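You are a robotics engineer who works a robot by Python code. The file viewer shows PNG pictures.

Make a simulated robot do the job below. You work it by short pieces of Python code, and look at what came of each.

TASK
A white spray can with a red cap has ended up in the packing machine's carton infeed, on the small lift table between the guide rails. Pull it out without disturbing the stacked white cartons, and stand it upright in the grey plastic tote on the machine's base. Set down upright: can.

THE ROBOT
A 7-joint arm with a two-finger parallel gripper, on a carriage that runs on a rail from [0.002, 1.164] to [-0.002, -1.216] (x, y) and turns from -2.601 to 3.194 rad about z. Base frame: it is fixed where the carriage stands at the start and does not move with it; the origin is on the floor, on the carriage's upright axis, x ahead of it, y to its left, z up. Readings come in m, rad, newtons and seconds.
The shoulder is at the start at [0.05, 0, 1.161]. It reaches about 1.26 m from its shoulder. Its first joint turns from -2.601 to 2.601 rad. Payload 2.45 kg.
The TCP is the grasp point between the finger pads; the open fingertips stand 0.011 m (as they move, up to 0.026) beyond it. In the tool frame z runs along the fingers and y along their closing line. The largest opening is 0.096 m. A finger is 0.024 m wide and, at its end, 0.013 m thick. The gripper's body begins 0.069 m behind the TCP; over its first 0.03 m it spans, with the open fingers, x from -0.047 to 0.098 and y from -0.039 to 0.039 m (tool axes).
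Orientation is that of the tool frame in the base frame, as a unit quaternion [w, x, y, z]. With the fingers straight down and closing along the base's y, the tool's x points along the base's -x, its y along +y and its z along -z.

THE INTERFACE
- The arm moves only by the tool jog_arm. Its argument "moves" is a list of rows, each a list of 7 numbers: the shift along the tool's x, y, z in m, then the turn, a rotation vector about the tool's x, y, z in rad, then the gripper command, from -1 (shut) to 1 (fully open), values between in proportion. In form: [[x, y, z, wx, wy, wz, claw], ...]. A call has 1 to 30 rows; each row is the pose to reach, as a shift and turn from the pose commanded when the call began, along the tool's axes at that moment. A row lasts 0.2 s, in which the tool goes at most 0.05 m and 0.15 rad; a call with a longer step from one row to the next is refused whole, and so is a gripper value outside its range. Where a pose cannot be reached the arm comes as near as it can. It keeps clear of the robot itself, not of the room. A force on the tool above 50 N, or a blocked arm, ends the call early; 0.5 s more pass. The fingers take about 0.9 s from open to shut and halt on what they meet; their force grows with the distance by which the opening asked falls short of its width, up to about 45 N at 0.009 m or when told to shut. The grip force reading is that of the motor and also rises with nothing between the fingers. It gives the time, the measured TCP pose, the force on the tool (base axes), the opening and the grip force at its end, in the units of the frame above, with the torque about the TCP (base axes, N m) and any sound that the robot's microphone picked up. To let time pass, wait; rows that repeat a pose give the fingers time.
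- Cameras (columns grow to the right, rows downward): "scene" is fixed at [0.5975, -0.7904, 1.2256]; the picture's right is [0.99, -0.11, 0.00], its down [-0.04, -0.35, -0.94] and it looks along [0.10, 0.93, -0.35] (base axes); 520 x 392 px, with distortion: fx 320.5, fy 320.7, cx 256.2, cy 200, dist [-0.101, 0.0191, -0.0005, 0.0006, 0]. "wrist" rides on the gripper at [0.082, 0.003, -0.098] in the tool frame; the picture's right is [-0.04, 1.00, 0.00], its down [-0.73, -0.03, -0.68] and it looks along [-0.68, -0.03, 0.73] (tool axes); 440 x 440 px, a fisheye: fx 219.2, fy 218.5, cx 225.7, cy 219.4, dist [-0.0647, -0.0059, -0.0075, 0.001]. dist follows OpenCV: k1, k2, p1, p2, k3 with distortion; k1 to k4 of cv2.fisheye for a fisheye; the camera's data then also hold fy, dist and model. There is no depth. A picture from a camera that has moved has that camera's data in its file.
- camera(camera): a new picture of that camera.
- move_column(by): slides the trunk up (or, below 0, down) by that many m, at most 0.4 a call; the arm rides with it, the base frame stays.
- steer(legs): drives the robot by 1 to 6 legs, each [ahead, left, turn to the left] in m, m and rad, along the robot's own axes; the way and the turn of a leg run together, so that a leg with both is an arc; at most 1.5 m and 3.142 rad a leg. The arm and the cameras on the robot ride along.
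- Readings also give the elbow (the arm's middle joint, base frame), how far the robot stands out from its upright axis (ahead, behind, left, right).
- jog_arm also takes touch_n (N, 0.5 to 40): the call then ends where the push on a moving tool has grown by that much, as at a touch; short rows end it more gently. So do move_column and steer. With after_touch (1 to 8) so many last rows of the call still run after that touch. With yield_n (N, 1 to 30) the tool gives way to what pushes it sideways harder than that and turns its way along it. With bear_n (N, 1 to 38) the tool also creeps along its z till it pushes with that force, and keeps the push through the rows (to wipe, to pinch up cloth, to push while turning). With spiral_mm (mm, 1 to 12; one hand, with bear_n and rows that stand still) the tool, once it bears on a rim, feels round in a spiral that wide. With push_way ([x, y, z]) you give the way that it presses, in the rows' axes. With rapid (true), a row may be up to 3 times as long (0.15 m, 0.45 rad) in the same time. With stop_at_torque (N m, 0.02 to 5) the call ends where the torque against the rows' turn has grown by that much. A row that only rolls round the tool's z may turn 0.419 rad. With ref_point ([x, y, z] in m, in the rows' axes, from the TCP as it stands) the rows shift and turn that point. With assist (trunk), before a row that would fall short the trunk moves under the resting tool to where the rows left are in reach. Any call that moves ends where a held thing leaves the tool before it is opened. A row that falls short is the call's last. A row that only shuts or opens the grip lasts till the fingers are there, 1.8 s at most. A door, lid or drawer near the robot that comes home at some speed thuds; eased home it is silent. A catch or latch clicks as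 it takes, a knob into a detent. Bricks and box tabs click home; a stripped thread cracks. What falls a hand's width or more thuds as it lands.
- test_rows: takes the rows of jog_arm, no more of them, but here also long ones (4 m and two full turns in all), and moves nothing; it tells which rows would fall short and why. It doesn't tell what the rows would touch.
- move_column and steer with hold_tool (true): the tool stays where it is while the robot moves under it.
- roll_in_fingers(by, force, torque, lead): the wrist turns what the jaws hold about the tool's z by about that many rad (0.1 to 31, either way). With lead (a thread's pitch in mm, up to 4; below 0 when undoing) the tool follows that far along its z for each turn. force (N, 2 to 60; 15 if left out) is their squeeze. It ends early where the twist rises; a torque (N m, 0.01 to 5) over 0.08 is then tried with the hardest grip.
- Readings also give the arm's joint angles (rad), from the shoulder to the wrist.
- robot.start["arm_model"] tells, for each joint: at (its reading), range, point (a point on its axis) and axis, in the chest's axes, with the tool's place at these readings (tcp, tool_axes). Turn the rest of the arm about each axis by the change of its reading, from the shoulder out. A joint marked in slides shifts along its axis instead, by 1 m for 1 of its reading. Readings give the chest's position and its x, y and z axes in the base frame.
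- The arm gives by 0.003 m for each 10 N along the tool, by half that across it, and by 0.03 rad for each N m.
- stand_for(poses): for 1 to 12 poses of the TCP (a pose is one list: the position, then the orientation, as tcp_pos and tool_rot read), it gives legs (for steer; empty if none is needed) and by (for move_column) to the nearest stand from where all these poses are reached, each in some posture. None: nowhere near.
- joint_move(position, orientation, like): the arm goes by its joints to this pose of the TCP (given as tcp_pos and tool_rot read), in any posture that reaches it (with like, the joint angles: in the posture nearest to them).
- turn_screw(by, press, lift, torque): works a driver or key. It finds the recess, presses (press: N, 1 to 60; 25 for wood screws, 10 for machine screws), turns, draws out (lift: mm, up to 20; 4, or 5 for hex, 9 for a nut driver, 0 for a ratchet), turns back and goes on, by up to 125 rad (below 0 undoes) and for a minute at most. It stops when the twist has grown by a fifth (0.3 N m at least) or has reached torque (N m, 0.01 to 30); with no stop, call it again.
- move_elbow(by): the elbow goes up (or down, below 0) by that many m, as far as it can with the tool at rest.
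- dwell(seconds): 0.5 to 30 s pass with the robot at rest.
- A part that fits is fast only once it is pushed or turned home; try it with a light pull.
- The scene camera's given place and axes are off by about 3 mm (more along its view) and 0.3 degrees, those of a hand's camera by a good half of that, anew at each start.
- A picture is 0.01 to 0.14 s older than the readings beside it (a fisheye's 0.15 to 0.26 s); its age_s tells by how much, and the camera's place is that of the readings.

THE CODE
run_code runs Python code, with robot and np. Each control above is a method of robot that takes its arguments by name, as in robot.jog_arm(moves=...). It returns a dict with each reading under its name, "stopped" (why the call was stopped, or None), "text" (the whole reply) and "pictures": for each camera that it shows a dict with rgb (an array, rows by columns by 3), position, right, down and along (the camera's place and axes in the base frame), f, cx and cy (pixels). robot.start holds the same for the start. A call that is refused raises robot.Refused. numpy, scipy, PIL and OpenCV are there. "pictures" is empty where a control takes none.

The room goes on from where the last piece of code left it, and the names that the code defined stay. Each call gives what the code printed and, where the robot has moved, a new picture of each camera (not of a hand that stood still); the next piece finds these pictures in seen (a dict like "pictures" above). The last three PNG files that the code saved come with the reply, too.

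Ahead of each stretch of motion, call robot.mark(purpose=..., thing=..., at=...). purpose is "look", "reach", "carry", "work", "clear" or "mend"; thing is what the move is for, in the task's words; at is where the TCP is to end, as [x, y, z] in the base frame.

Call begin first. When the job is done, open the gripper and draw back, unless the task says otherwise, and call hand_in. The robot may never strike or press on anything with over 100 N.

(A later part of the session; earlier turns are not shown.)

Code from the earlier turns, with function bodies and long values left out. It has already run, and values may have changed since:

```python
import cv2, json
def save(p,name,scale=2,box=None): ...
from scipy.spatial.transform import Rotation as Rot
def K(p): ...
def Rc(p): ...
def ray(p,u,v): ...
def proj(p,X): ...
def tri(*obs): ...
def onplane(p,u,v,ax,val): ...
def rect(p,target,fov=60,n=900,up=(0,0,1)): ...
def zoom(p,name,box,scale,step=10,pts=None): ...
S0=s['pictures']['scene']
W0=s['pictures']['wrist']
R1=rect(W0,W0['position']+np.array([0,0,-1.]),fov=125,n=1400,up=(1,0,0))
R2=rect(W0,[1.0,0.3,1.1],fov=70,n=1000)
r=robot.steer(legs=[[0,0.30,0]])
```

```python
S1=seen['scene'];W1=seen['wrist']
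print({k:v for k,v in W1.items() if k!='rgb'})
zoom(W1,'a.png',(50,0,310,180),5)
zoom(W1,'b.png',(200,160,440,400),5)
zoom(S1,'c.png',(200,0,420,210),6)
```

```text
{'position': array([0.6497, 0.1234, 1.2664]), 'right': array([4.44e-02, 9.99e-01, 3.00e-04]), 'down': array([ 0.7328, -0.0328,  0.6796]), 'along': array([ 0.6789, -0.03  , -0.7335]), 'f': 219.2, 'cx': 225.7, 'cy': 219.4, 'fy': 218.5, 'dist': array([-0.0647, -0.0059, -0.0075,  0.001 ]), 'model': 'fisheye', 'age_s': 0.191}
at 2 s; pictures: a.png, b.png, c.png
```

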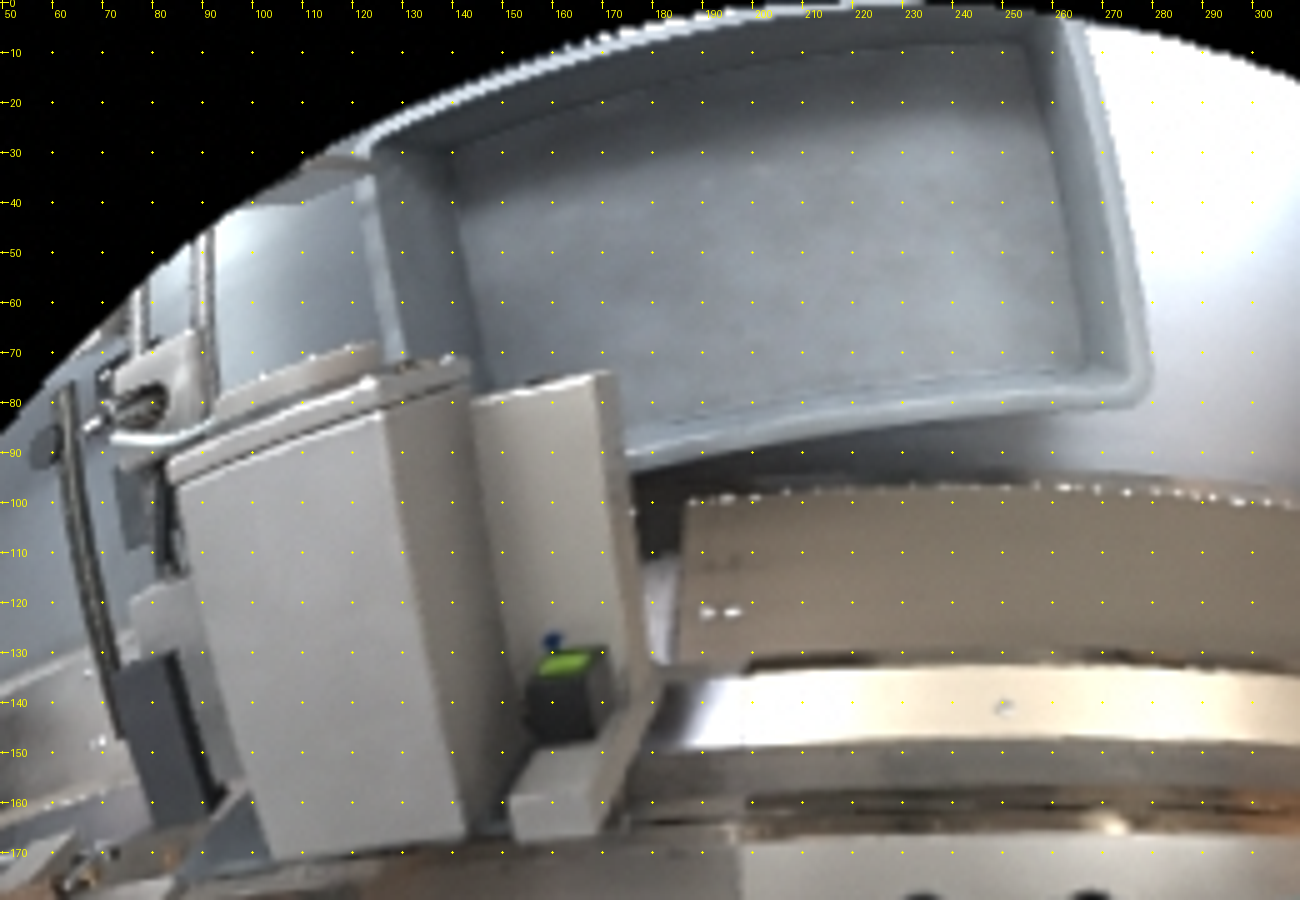

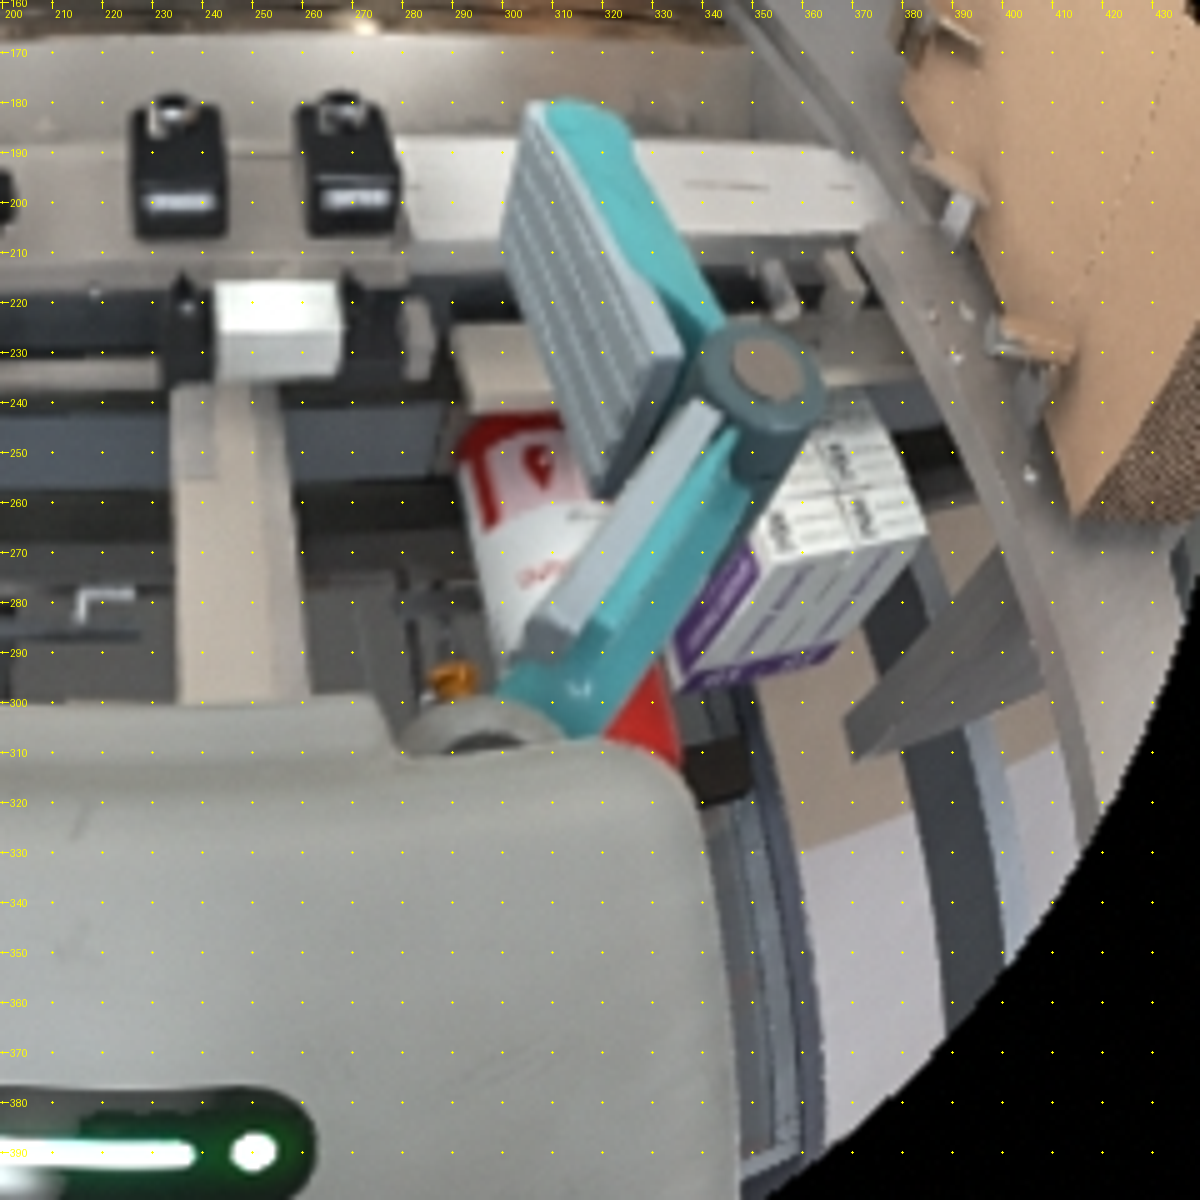

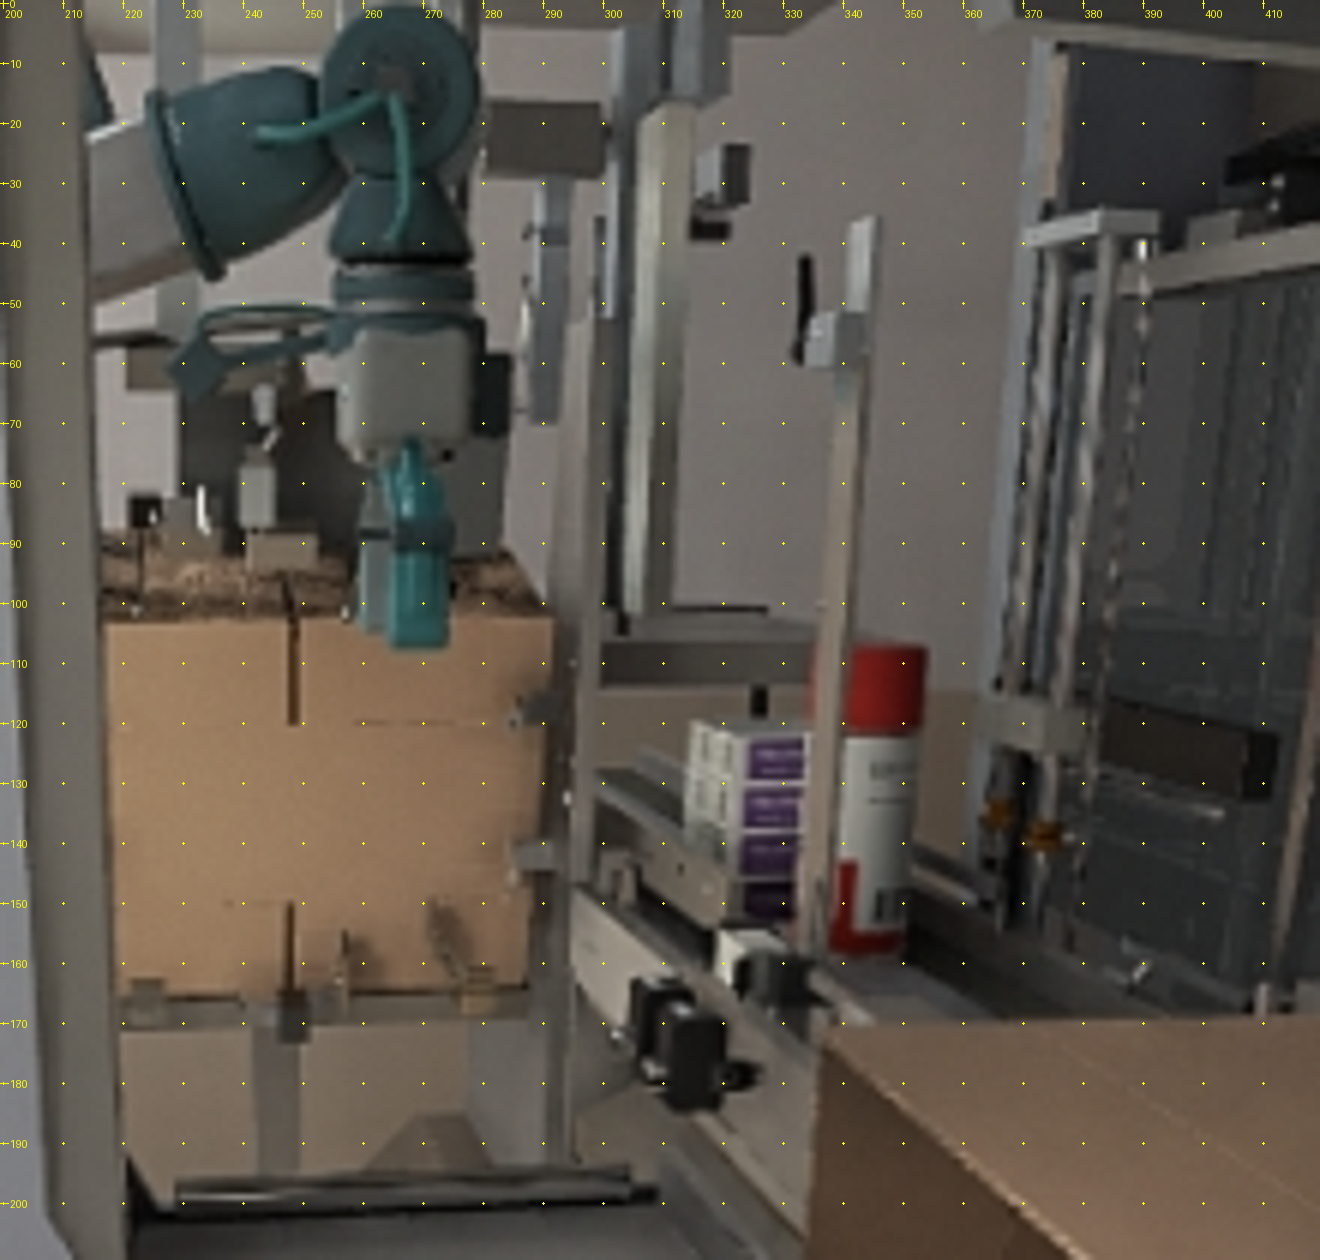

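```python
print('tote floor far corner',tri((W0,346.5,86),(W1,266.5,73)))
print('tote rim far corner',tri((W0,364.5,96),(W1,277.5,78.5)))
print('pusher plate corner',tri((W0,315,75),(W1,171,74)))
print('pusher box corner',tri((W0,304.5,71),(W1,126,82.5)))
print('pusher box corner far',tri((W0,298,159),(W1,142.5,167)))
print('green',tri((W0,306.5,128.5),(W1,162,132)))
print('screw',tri((W0,350,147.5),(W1,250.5,141)))
print('sensor1',tri((W0,373.5,199.3),(W1,235.5,200)),tri((S0,313,167.7),(W1,235.5,200)))
print('sensor2',tri((W0,391.5,200),(W1,271,199)))
print('orange',tri((W0,377.5,280.5),(W1,290,295.5)),tri((S0,373,139),(W1,290,295.5)))
print('carton corner',tri((W0,425,257),(W1,350,272.5)),tri((S0,323.5,122),(W1,350,272.5)))
print('carton far corner',tri((S0,315,120),(W1,384.5,266)))
print('rail end top',tri((W0,401,233),(W1,294,242)))
print('rail end bottom',tri((W0,394,220),(W1,289.5,224.5)))
print('white blk',tri((W0,389.5,221),(W1,268,226)))
print('magazine corner',tri((S1,291,102.5),(W1,414,263)))
print('magazine screw',tri((S1,294,132.5),(W1,391,231)))
print('crossbar',tri((S1,299.5,106.5),(W1,406,288)),tri((S1,299.5,114),(W1,399,268)))
R3=rect(W1,[1.0,0.45,1.2],fov=80,n=1000)
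zoom(R3,'a.png',(0,0,1000,1000),1,step=50)
R4=rect(W1,W1['position']+np.array([0,0,-1.]),fov=110,n=1400,up=(1,0,0))
zoom(R4,'b.png',(0,0,1400,950),1,step=50)
```

```text
tote floor far corner (array([0.6855, 0.2474, 0.5699]), [0.0004, 0.0004])
tote rim far corner (array([0.6952, 0.2581, 0.6766]), [0.0003, 0.0003])
pusher plate corner (array([0.6635, 0.0153, 0.8249]), [0.0005, 0.0005])
pusher box corner (array([ 0.6569, -0.0417,  0.9174]), [0.0005, 0.0005])
pusher box corner far (array([ 0.8269, -0.0416,  0.9203]), [0.0008, 0.0008])
green (array([ 0.7831, -0.0094,  0.86  ]), [0.0006, 0.0006])
screw (array([0.8582, 0.176 , 0.757 ]), [0.0004, 0.0004])
sensor1 (array([0.8787, 0.13  , 0.9714]), [0.0002, 0.0002]) (array([0.8737, 0.1299, 0.977 ]), [0.0002, 0.0002])
sensor2 (array([0.8785, 0.1914, 0.9718]), [0.0004, 0.0004])
orange (array([1.131 , 0.261 , 1.0314]), [0.0, 0.0]) (array([1.1207, 0.2577, 1.0385]), [0.0019, 0.0019])
carton corner (array([0.9756, 0.3473, 1.08  ]), [0.0029, 0.0029]) (array([0.9639, 0.3392, 1.0864]), [0.0026, 0.0026])
carton far corner (array([0.9622, 0.4353, 1.085 ]), [0.0003, 0.0003])
rail end top (array([0.9383, 0.2324, 1.0199]), [0.0, 0.0])
rail end bottom (array([0.9363, 0.2325, 0.9772]), [0.0001, 0.0001])
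white blk (array([0.9158, 0.1851, 0.9999]), [0.0004, 0.0004])
magazine corner (array([0.8595, 0.4073, 1.1528]), [0.0008, 0.0008])
magazine screw (array([0.8863, 0.4298, 1.0449]), [0.0095, 0.0095])
crossbar (array([0.9008, 0.4158, 1.1548]), [0.0191, 0.0191]) (array([0.901 , 0.4165, 1.1192]), [0.0114, 0.0114])
at 2 s; pictures: a.png, b.png
```

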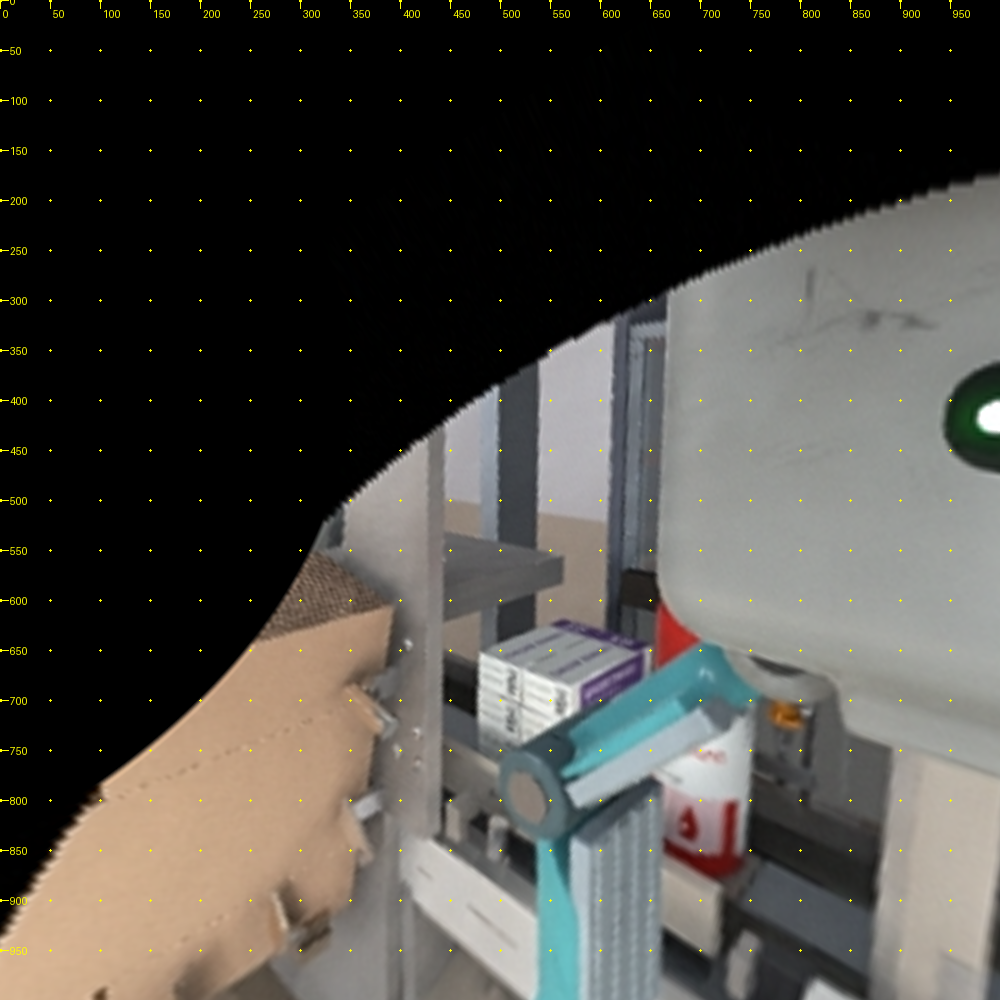

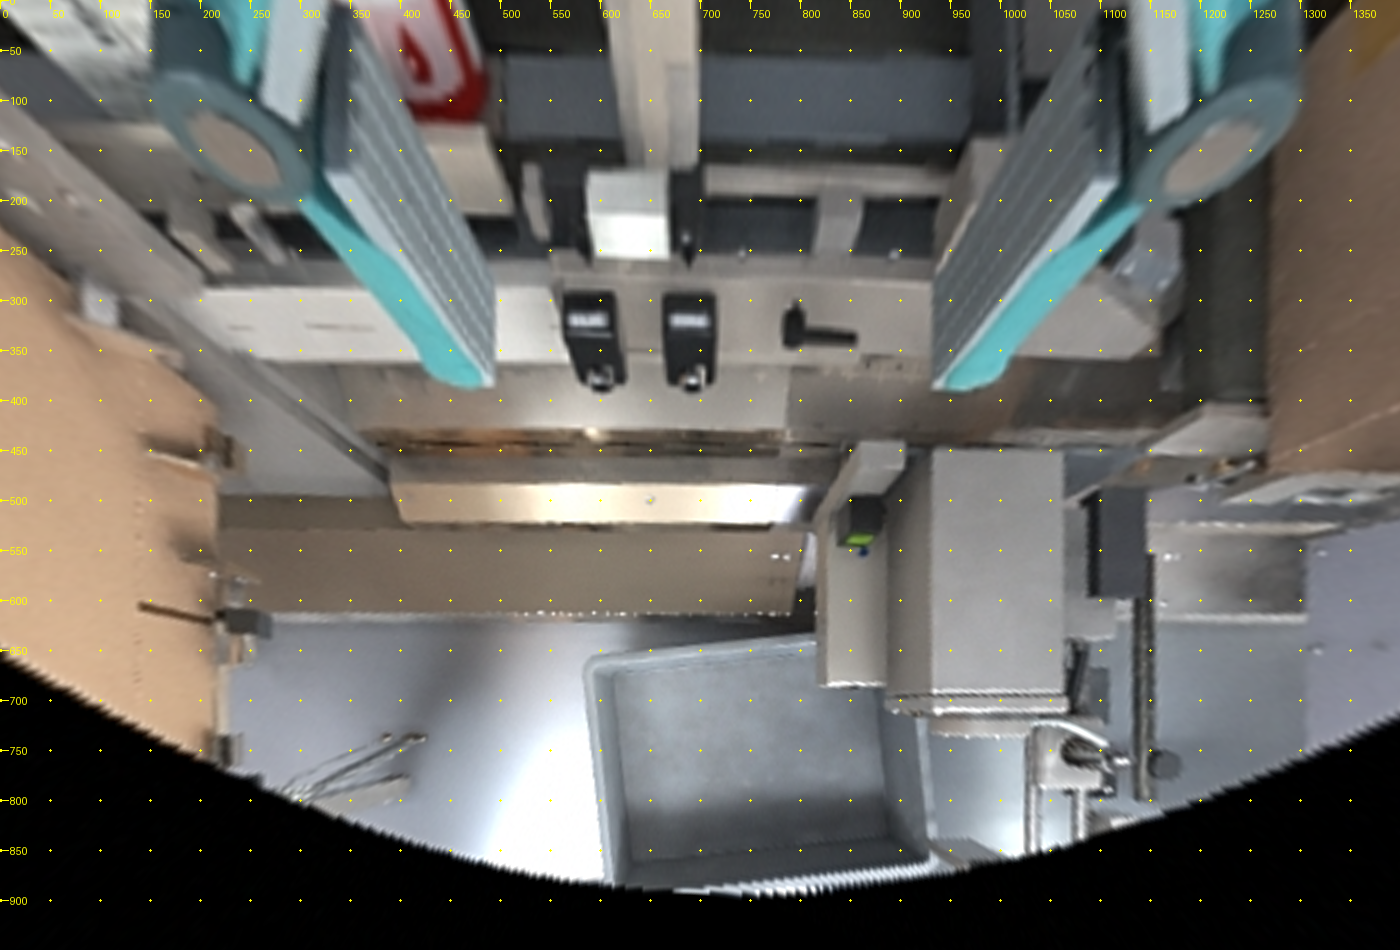

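```python
from scipy.optimize import least_squares
def fitcyl(obs,x0=(1.017,0.28,0.032)):
    def res(q):
        out=[]
        for p,u,v in obs:
            o,d=ray(p,u,v);n=np.array([-d[1],d[0]]);n/=np.linalg.norm(n)
            out.append(abs(n@(q[:2]-o[:2]))-q[2])
        return out
    f=least_squares(res,x0);return f.x.round(4),f.fun.round(4)
print(fitcyl([(W1,298.5,290),(W1,293,262),(W1,332.5,295),(W1,336,311),(S1,335,112),(S1,353.7,112),(R2,497,480)]))
print('knuckles',onplane(W1,353,234,0,0.7329-0.014)-np.array(r['tcp_pos']),onplane(W1,364,236,0,0.7329-0.014)-np.array(r['tcp_pos']))
print('pad top',onplane(W1,332,230,0,0.7329-0.012)-np.array(r['tcp_pos']),'pad tip',onplane(W1,305,181,0,0.7329-0.012)-np.array(r['tcp_pos']))
print('link pad',onplane(W1,338,240,0,0.7329-0.008)-np.array(r['tcp_pos']),onplane(W1,306,283,0,0.7329-0.008)-np.array(r['tcp_pos']))
print('bar edges',onplane(W1,235,290,0,0.936),onplane(W1,260,290,0,0.936))
print('wire',tri((W0,395,87),(W1,343,63)))
for q in [(266.5,73),(254,7.5),(139,30)]: print('tote floor',onplane(W1,*q,2,0.57))
print('scene rim',onplane(S0,164,321,2,.68),onplane(S0,283,305,2,.68),'bottom',onplane(S0,176,353.5,2,.567),onplane(S0,275,338,2,.567))
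def Rq(q): return Rot.from_quat([q[1],q[2],q[3],q[0]])
DOWN=Rq([0,0,1,0])
def bez(P,n=400):
    P=np.array(P,float);t=np.linspace(0,1,n)[:,None];Q=[np.tile(p,(n,1)) for p in P]
    while len(Q)>1: Q=[(1-t)*a+t*b for a,b in zip(Q[:-1],Q[1:])]
    return Q[0]
def timed(C,step=0.04,ramp_in=3,ramp_out=4):
    sl=np.r_[0,np.cumsum(np.linalg.norm(np.diff(C,axis=0),axis=1))];L=sl[-1]
    for n in range(2,200):
        i=np.arange(n);w=np.minimum(1,np.minimum((i+.7)/ramp_in,(n-i-.4)/ramp_out))
        if w.sum()*step>=L: break
    ss=np.cumsum(w)/w.sum()*L
    return np.c_[[np.interp(ss,sl,C[:,k]) for k in range(3)]].T
def mkrows(st,pts,claw,Rend=None):
    p0=np.array(st['tcp_pos']);R0=Rq(st['tool_rot']);n=len(pts)
    rv=np.zeros(3) if Rend is None else (R0.inv()*Rend).as_rotvec()
    cl=np.broadcast_to(claw,(n,))
    return [[*map(float,R0.inv().apply(p-p0)),*map(float,rv*(i+1)/n),float(cl[i])] for i,p in enumerate(pts)]
pts=timed(bez([r['tcp_pos'],[0.75,0.27,1.18],[0.80,0.281,1.182],[1.016,0.281,1.182]]))
print(pts.round(3))
rows=mkrows(r,pts,1)
print(robot.test_rows(moves=rows)['text'])
```

```text
(array([1.0189, 0.2817, 0.0311]), array([ 0.0008, -0.0002,  0.0013,  0.0005,  0.0008, -0.0007, -0.0026]))
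knuckles [-0.014   0.0617  0.0384] [-0.014   0.068   0.0403]
pad top [-0.012   0.0519  0.033 ] pad tip [-0.012   0.0497 -0.0101]
link pad [-0.008   0.0556  0.0363] [-0.008   0.0326  0.0581]
bar edges [0.936  0.1244 1.1109] [0.936  0.1613 1.1129]
wire (array([0.594 , 0.532 , 0.5507]), [0.0026, 0.0026])
tote floor [0.6859 0.2473 0.57  ]
tote floor [0.4166 0.2202 0.57  ]
tote floor [ 0.4581 -0.1442  0.57  ]
scene rim [ 0.4408 -0.1558  0.68  ] [ 0.7415 -0.1248  0.68  ] bottom [ 0.4577 -0.1525  0.567 ] [ 0.7234 -0.1233  0.567 ]
[[0.734 0.129 1.167]
 [0.737 0.151 1.169]
 [0.745 0.184 1.172]
 [0.76  0.22  1.176]
 [0.786 0.248 1.178]
 [0.82  0.265 1.18 ]
 [0.858 0.274 1.181]
 [0.896 0.278 1.182]
 [0.935 0.28  1.182]
 [0.97  0.281 1.182]
 [0.995 0.281 1.182]
 [1.01  0.281 1.182]
 [1.016 0.281 1.182]]
every row is in reach
at 2 s; pictures: scene, wrist
```

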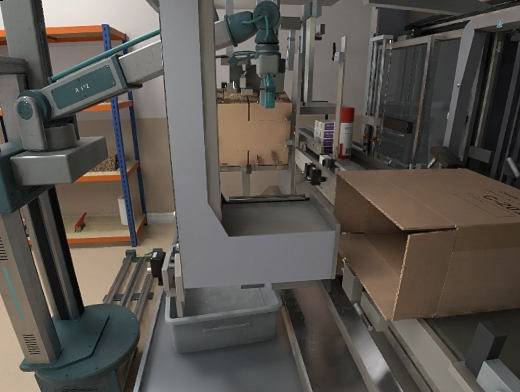

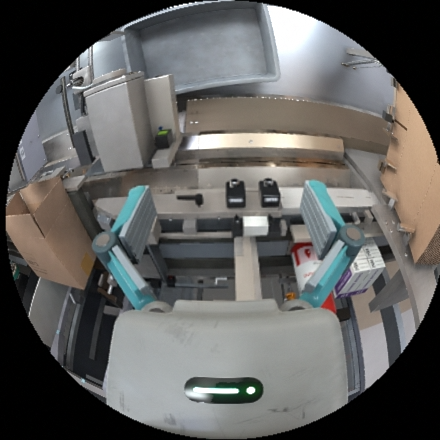

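```python
pts=timed(bez([r['tcp_pos'],[0.75,0.27,1.178],[0.80,0.282,1.18],[1.017,0.282,1.18]]),step=0.036)
robot.mark(purpose="reach",thing="white spray can with a red cap",at=[1.017,0.282,1.18])
r=robot.jog_arm(moves=mkrows(r,pts,1))
print(r['text'])
```

```text
clock: 5.7
tcp_pos: [1.016, 0.2818, 1.1803]
tool_rot: [-0.001, 0.002, 1.0, 0.0]
force: [0.1, 0.4, 0.5]
moment: [0.0, 0.01, -0.01]
finger_gap: 0.096
finger_force: 0.1
joint angles: [0.007, 1.81, 0.267, 0.267, 0.0, -1.81, -0.007]
elbow: [0.92, 0.2828, 1.3723]
joints allow a turn about the tool's z of: [2.967, -2.967]
trunk travel left (down, up): [-0.666, 0.044]
robot x, y, heading: [-0.0005, 0.2909, -0.003]
stands out: [1.063, 0.219, 1.082, 1.718]
chest position: [0.0011, 0.2925, 1.1603]
chest axes: [[1.0, -0.0037, 0.0], [0.0037, 1.0, 0.0], [0.0, 0.0, 1.0]]
at 6 s; pictures: scene, wrist
```

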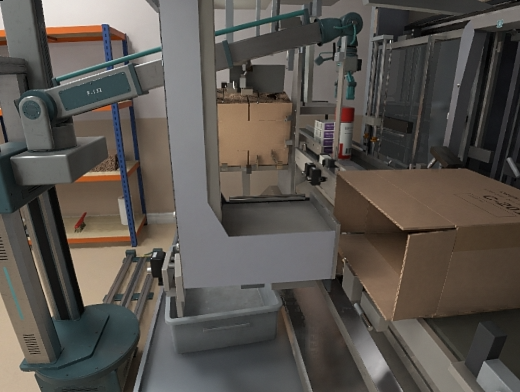

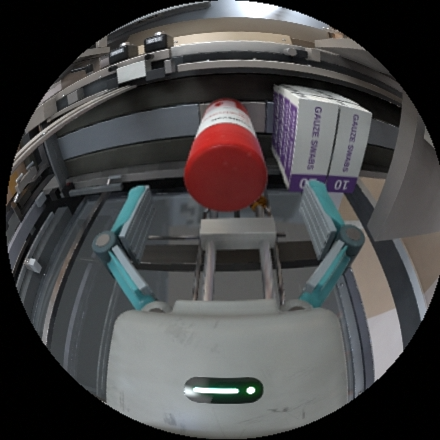

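```python
S2=seen['scene'];W2=seen['wrist']
print(W2['position'])
def circ(c,rad,n=40):
    a=np.linspace(0,2*np.pi,n,endpoint=False);return np.c_[c[0]+rad*np.cos(a),c[1]+rad*np.sin(a),np.full(n,c[2])]
im=W2['rgb'].astype(float);red=im[...,0]-0.5*(im[...,1]+im[...,2])
m=(red>40).astype(np.uint8);m[:140]=0
cs,_=cv2.findContours(m,cv2.RETR_EXTERNAL,cv2.CHAIN_APPROX_NONE);c=max(cs,key=len)[:,0]
c=c[(c[:,1]>178)&~((c[:,0]>252)&(c[:,1]>192))]
for z in (1.135,1.14,1.145,1.15):
    P=np.array([onplane(W2,u,v,2,z) for u,v in c])
    f=least_squares(lambda q:np.hypot(P[:,0]-q[0],P[:,1]-q[1])-q[2],[1.017,.28,.03]);print(z,f.x.round(4),f.fun.std().round(5))
print('cyl',fitcyl([(W1,298.5,290),(W1,293,262),(W1,332.5,295),(W1,336,311),(S1,335,112),(S1,353.7,112),(W2,183.5,175),(W2,266.5,175)]))
print('top z',onplane(S2,344.5,107,1,0.282))
print('carton',tri((W1,350,272.5),(W2,298,96)),tri((W1,384.5,266),(W2,372,112)))
Q=np.r_[circ([1.018,.282,1.143],.031),circ([1.018,.282,1.097],.031),circ([1.018,.282,.972],.031)]
zoom(W2,'a.png',(150,60,390,250),5,pts=Q)
zoom(S2,'b.png',(300,50,400,170),10,pts=np.r_[Q[::2],[r['tcp_pos']]])
```

```text
[0.936  0.286  1.2797]
1.135 [1.0266 0.2811 0.0316] 0.00036
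1.14 [1.0234 0.2813 0.0305] 0.00035
1.145 [1.0203 0.2815 0.0294] 0.00034
1.15 [1.0172 0.2816 0.0283] 0.00033
cyl (array([1.0187, 0.2819, 0.0309]), array([ 0.0013,  0.0003,  0.0013,  0.0005,  0.0008, -0.0003, -0.0017,
       -0.0022]))
top z [1.0174 0.282  1.1457]
carton (array([0.9687, 0.3479, 1.0805]), [0.0036, 0.0036]) (array([0.9678, 0.4412, 1.0822]), [0.0004, 0.0004])
at 6 s; pictures: a.png, b.png
```

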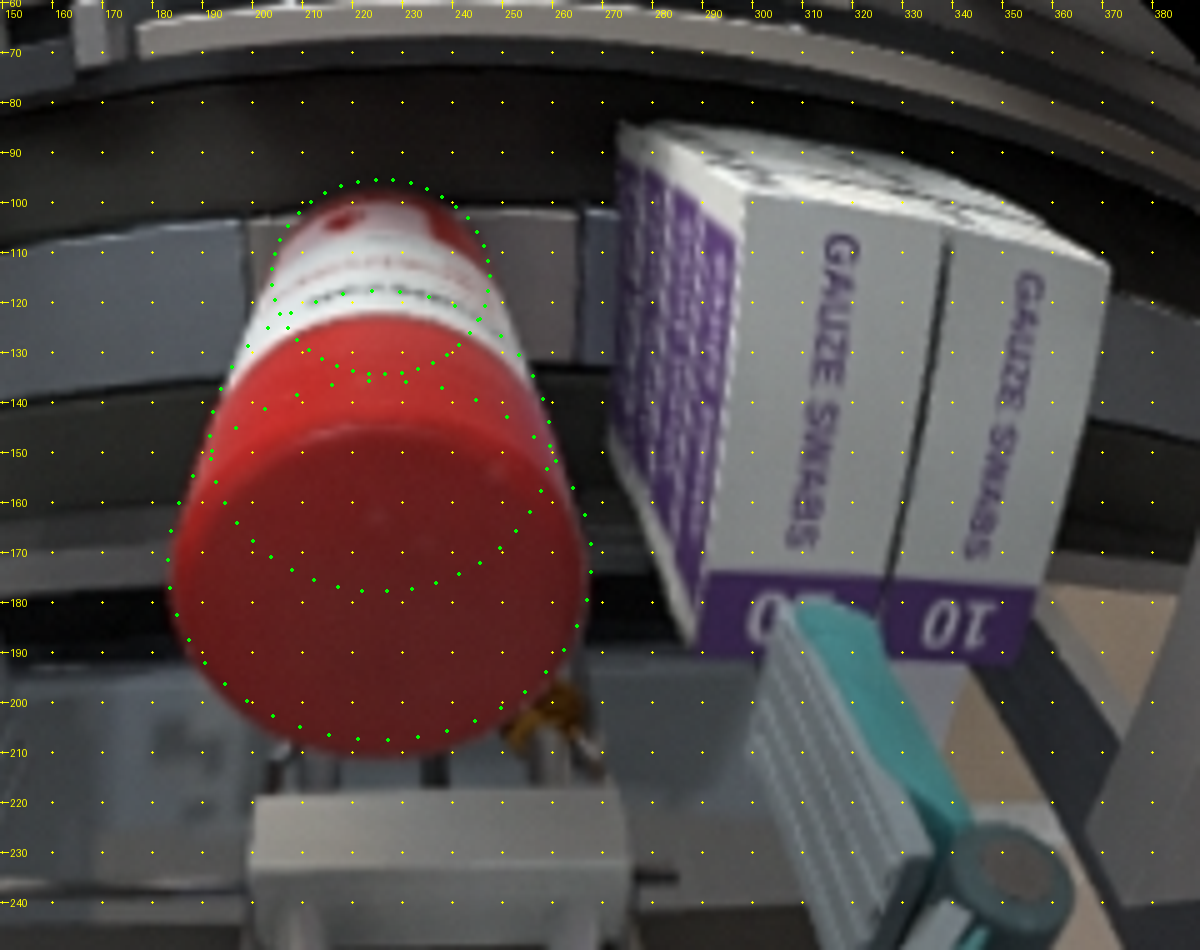

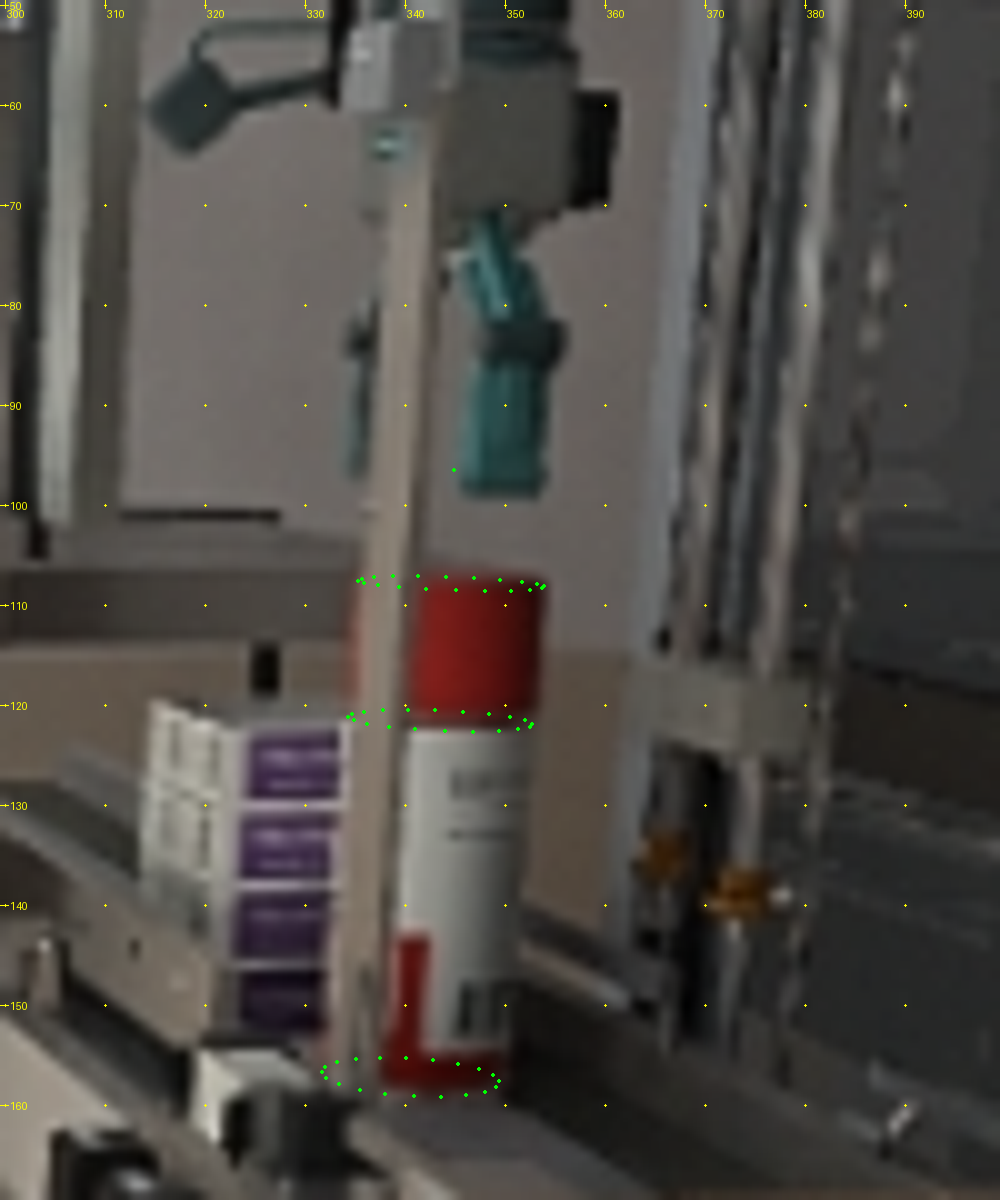

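```python
G=[1.019,0.2815,1.112]
robot.mark(purpose="reach",thing="white spray can with a red cap",at=G)
pts=timed(bez([r['tcp_pos'],G]),step=0.022,ramp_in=2,ramp_out=3)
HOLD=0.052/0.048-1
rows=mkrows(r,pts,np.linspace(1,0.8,len(pts)))
rows.append(rows[-1][:6]+[HOLD])
r=robot.jog_arm(moves=rows)
print(r['text'])
```

```text
clock: 7.8
tcp_pos: [1.0185, 0.2816, 1.112]
tool_rot: [-0.002, 0.002, 1.0, 0.0]
force: [0.3, -0.7, 0.0]
moment: [-0.04, -0.03, 0.04]
finger_gap: 0.0661
finger_force: 44.7
joint angles: [0.007, 1.742, 0.262, 0.262, 0.0, -1.744, -0.007]
elbow: [0.9167, 0.2828, 1.312]
joints allow a turn about the tool's z of: [2.967, -2.967]
trunk travel left (down, up): [-0.666, 0.044]
robot x, y, heading: [-0.0005, 0.2909, -0.003]
stands out: [1.065, 0.219, 1.082, 1.718]
chest position: [0.0012, 0.2925, 1.1603]
chest axes: [[1.0, -0.0037, 0.0], [0.0037, 1.0, 0.0], [0.0, 0.0, 1.0]]
at 8 s; pictures: scene, wrist
```

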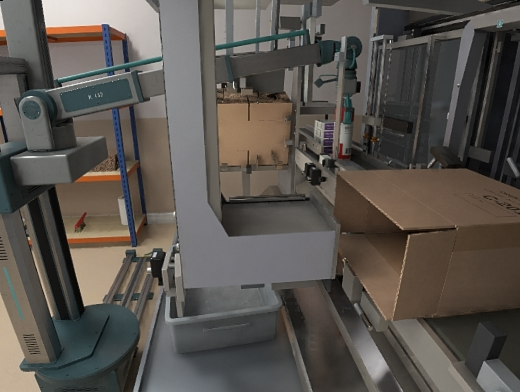

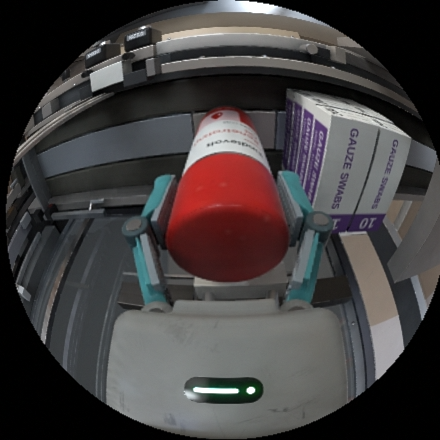

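```python
S3=seen['scene'];W3=seen['wrist']
print(W3['position'])
zoom(W3,'a.png',(110,90,350,330),5)
zoom(S3,'b.png',(300,50,400,170),10)
im=W3['rgb'].astype(float);red=im[...,0]-0.5*(im[...,1]+im[...,2])
m=(red>30).astype(np.uint8);m[:160]=0
cs,_=cv2.findContours(m,cv2.RETR_EXTERNAL,cv2.CHAIN_APPROX_NONE);c=max(cs,key=len)[:,0]
c=c[(c[:,1]>240)]
for z in (1.135,1.14,1.145,1.15):
    P=np.array([onplane(W3,u,v,2,z) for u,v in c])
    f=least_squares(lambda q:np.hypot(P[:,0]-q[0],P[:,1]-q[1])-q[2],[1.017,.28,.03]);print(z,f.x.round(4),f.fun.std().round(5))
T=np.array(r['tcp_pos'])
print('knuckles',onplane(W3,320,221,0,T[0]-0.014)-T,onplane(W3,134,226,0,T[0]-0.014)-T)
print('tips',onplane(W3,280,171,0,T[0]-0.012)-T,onplane(W3,174,175,0,T[0]-0.012)-T)
q=robot.camera(camera='wrist');print(q['text'])
```

```text
[0.9381 0.2862 1.2112]
1.135 [1.0312 0.2847 0.0307] 0.00175
1.14 [1.0251 0.2848 0.0287] 0.00165
1.145 [1.019  0.2849 0.0267] 0.00153
1.15 [1.0129 0.285  0.0247] 0.00141
knuckles [-0.014   0.0459  0.0301] [-0.014  -0.0422  0.0295]
tips [-0.012   0.0361 -0.0191] [-0.012  -0.0313 -0.0188]
taken
at 8 s; pictures: a.png, b.png
```

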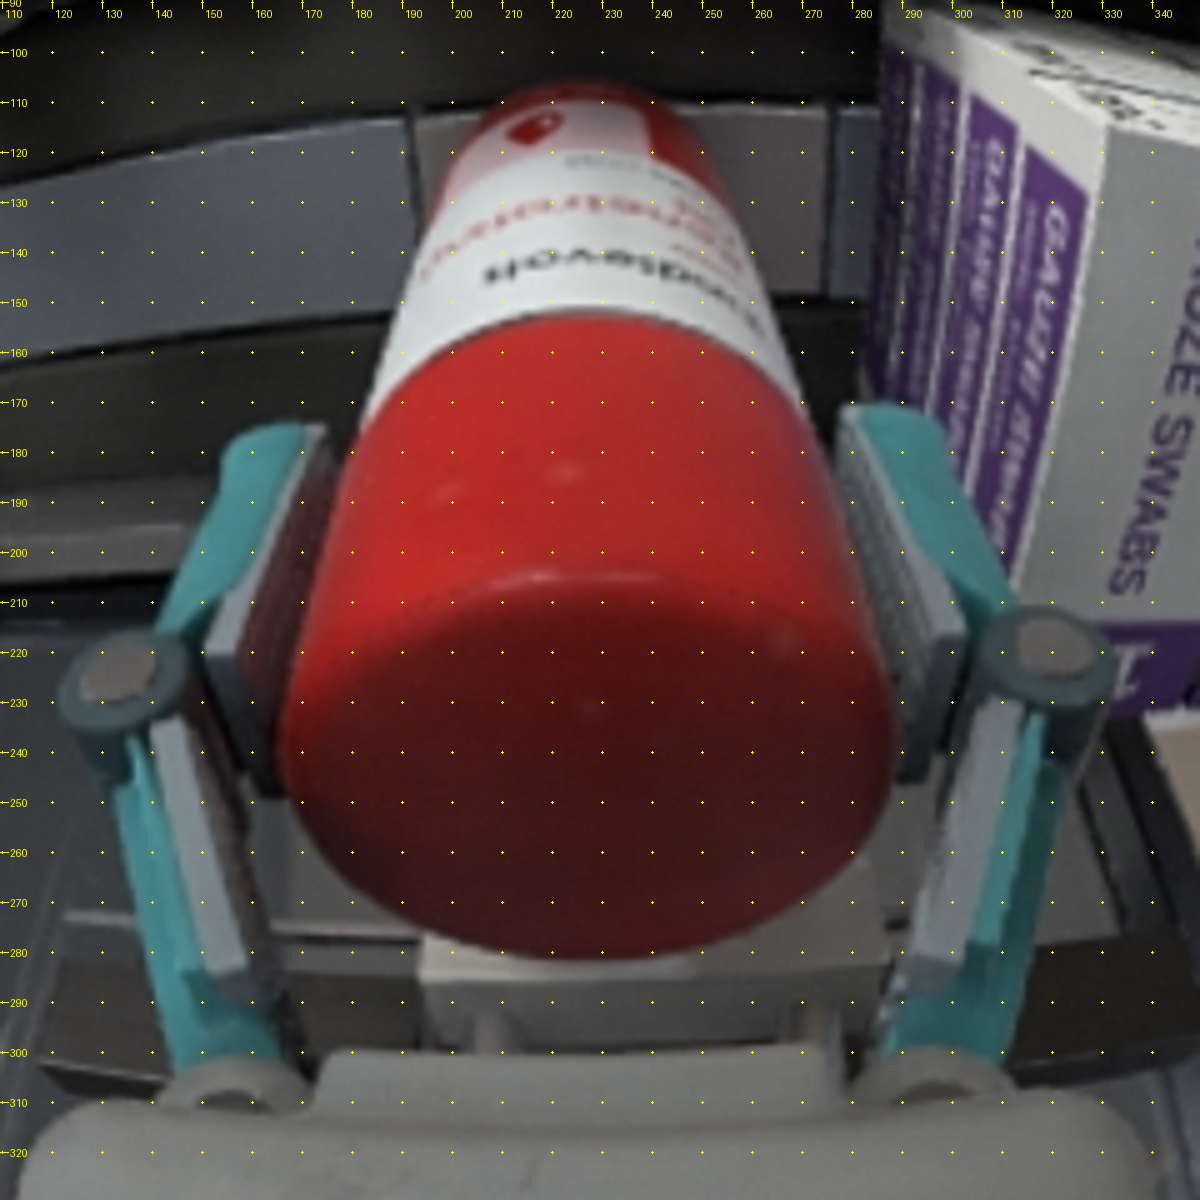

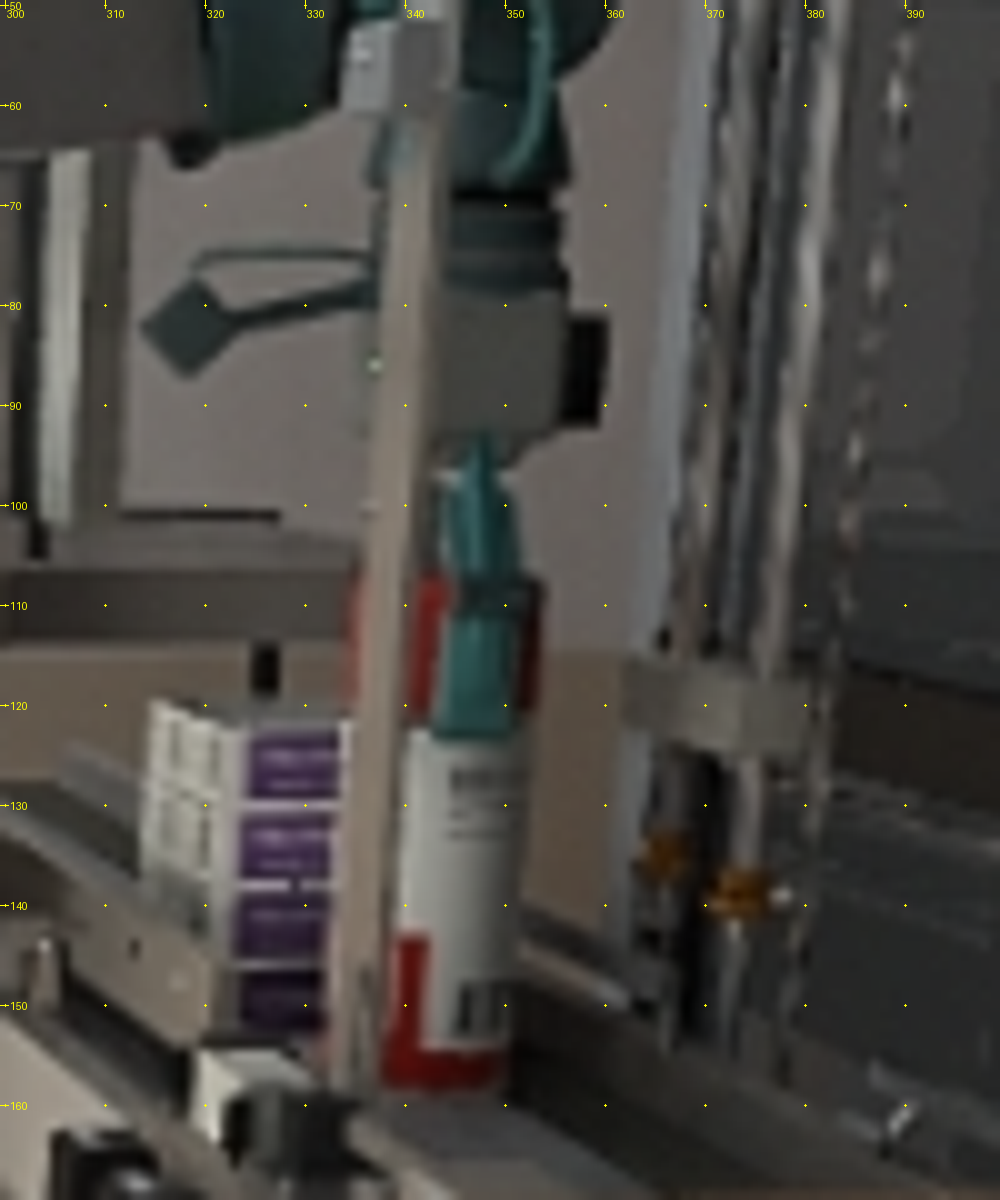

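```python
W3b=q['pictures']['wrist']
def half(p,a,b):
    o,d1=ray(p,*a);o,d2=ray(p,*b);a1=np.arctan2(d1[1],d1[0]);a2=np.arctan2(d2[1],d2[0]);return np.degrees((a2-a1)/2).round(2),np.degrees((a1+a2)/2).round(2),[round((x-o[0])*np.sin((a2-a1)/2),4) for x in (1.018,1.02,1.023)]
print('cap top',half(W3,(166,230),(288,230)))
print('cap low',half(W3,(178,185),(275,185)))
print('body top',half(W3,(184,165),(267.5,165)))
print('body low',half(W3,(195,132),(256,132)))
R5=rect(W3b,[1.019,0.2815,1.11],fov=70,n=1200,up=(1,0,0))
zoom(R5,'a.png',(0,0,1200,1200),1,step=100,pts=np.r_[circ([1.021,.283,1.141],.0305,60),circ([1.021,.283,1.095],.0305,60),circ([1.021,.283,.972],.0305,60)])
```

```text
cap top (np.float64(21.95), np.float64(-1.99), [np.float64(0.0299), np.float64(0.0306), np.float64(0.0317)])
cap low (np.float64(22.26), np.float64(-2.09), [np.float64(0.0303), np.float64(0.031), np.float64(0.0322)])
body top (np.float64(22.21), np.float64(-2.41), [np.float64(0.0302), np.float64(0.031), np.float64(0.0321)])
body low (np.float64(22.71), np.float64(-2.55), [np.float64(0.0308), np.float64(0.0316), np.float64(0.0328)])
at 8 s; pictures: a.png
```

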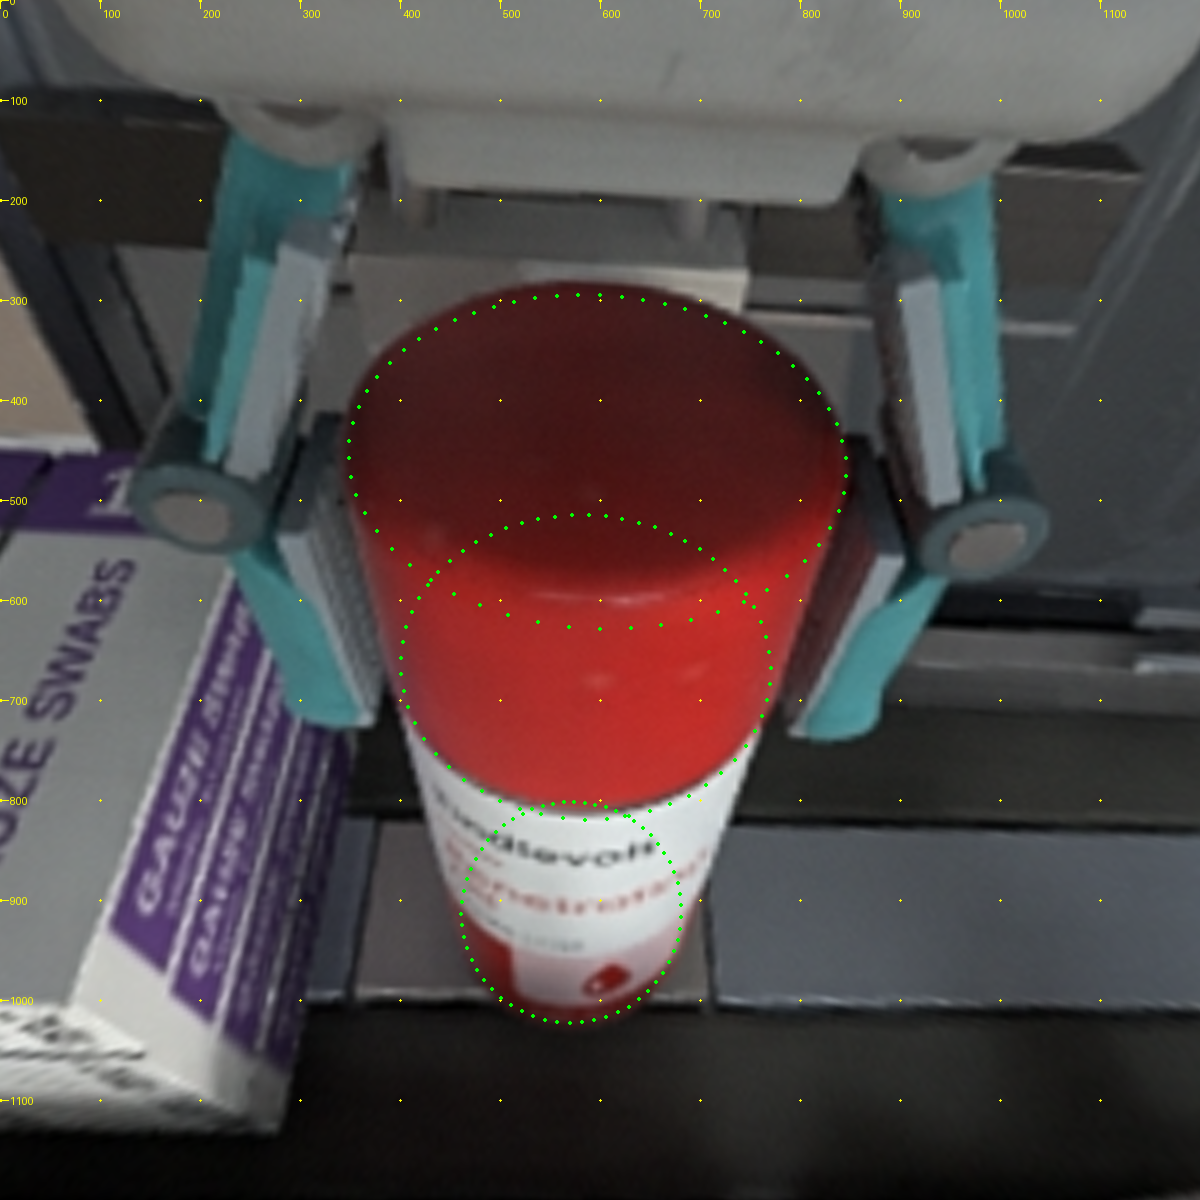

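```python
L=[1.0185,0.2805,1.185]
robot.mark(purpose="carry",thing="white spray can with a red cap",at=L)
pts=timed(bez([r['tcp_pos'],L]),step=0.022,ramp_in=3,ramp_out=2)
r=robot.jog_arm(moves=mkrows(r,pts,HOLD))
print(r['text'])
```

```text
clock: 9.6
tcp_pos: [1.0186, 0.2804, 1.185]
tool_rot: [-0.001, 0.001, 1.0, 0.0]
force: [-0.5, 0.2, -3.0]
moment: [-0.01, 0.06, -0.02]
finger_gap: 0.0661
finger_force: 45.5
joint angles: [0.007, 1.813, 0.269, 0.269, 0.0, -1.817, -0.009]
elbow: [0.9225, 0.283, 1.38]
joints allow a turn about the tool's z of: [2.967, -2.967]
trunk travel left (down, up): [-0.666, 0.044]
robot x, y, heading: [-0.0005, 0.2909, -0.003]
stands out: [1.066, 0.219, 1.082, 1.718]
chest position: [0.0015, 0.2925, 1.1603]
chest axes: [[1.0, -0.0037, -0.0003], [0.0037, 1.0, 0.0], [0.0003, 0.0, 1.0]]
at 10 s; pictures: scene, wrist
```

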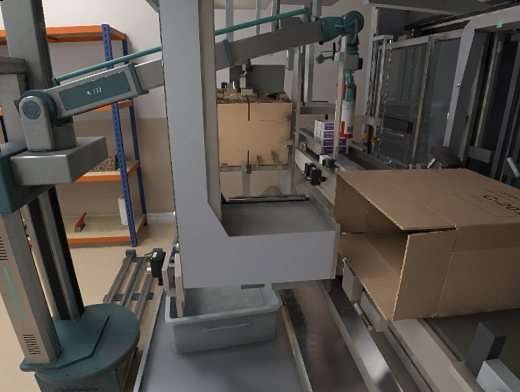

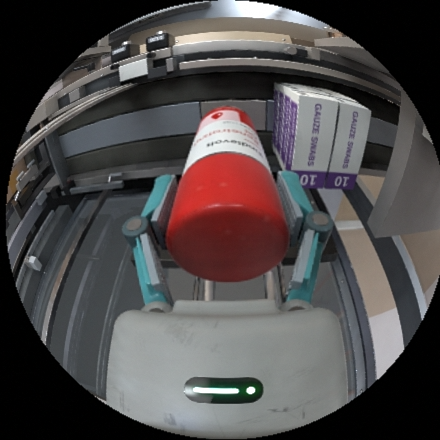

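```python
S4=seen['scene'];W4=seen['wrist']
print('can foot z',onplane(S4,342.5,137,1,0.25))
A=[0.578,0.115,0.99]
pts=timed(bez([r['tcp_pos'],[0.80,0.28,1.19],[0.70,0.27,1.19],[0.585,0.13,1.17],A]),step=0.04)
print(pts.round(3))
rows=mkrows(r,pts,HOLD,DOWN)
print(robot.test_rows(moves=rows+mkrows(r,np.array([[0.575,0.11,0.85],[0.575,0.11,0.70]]),HOLD))['text'])
zoom(S4,'b.png',(280,50,400,190),8)
```

```text
can foot z [1.0065 0.25   1.0491]
[[1.009 0.28  1.185]
 [0.987 0.28  1.186]
 [0.951 0.28  1.186]
 [0.911 0.278 1.187]
 [0.871 0.275 1.187]
 [0.832 0.269 1.187]
 [0.793 0.261 1.185]
 [0.755 0.249 1.181]
 [0.719 0.234 1.175]
 [0.685 0.215 1.165]
 [0.655 0.194 1.15 ]
 [0.629 0.172 1.129]
 [0.607 0.151 1.102]
 [0.592 0.134 1.07 ]
 [0.583 0.123 1.037]
 [0.58  0.118 1.012]
 [0.578 0.116 0.996]
 [0.578 0.115 0.99 ]]
every row is in reach
at 10 s; pictures: scene, wrist, b.png
```

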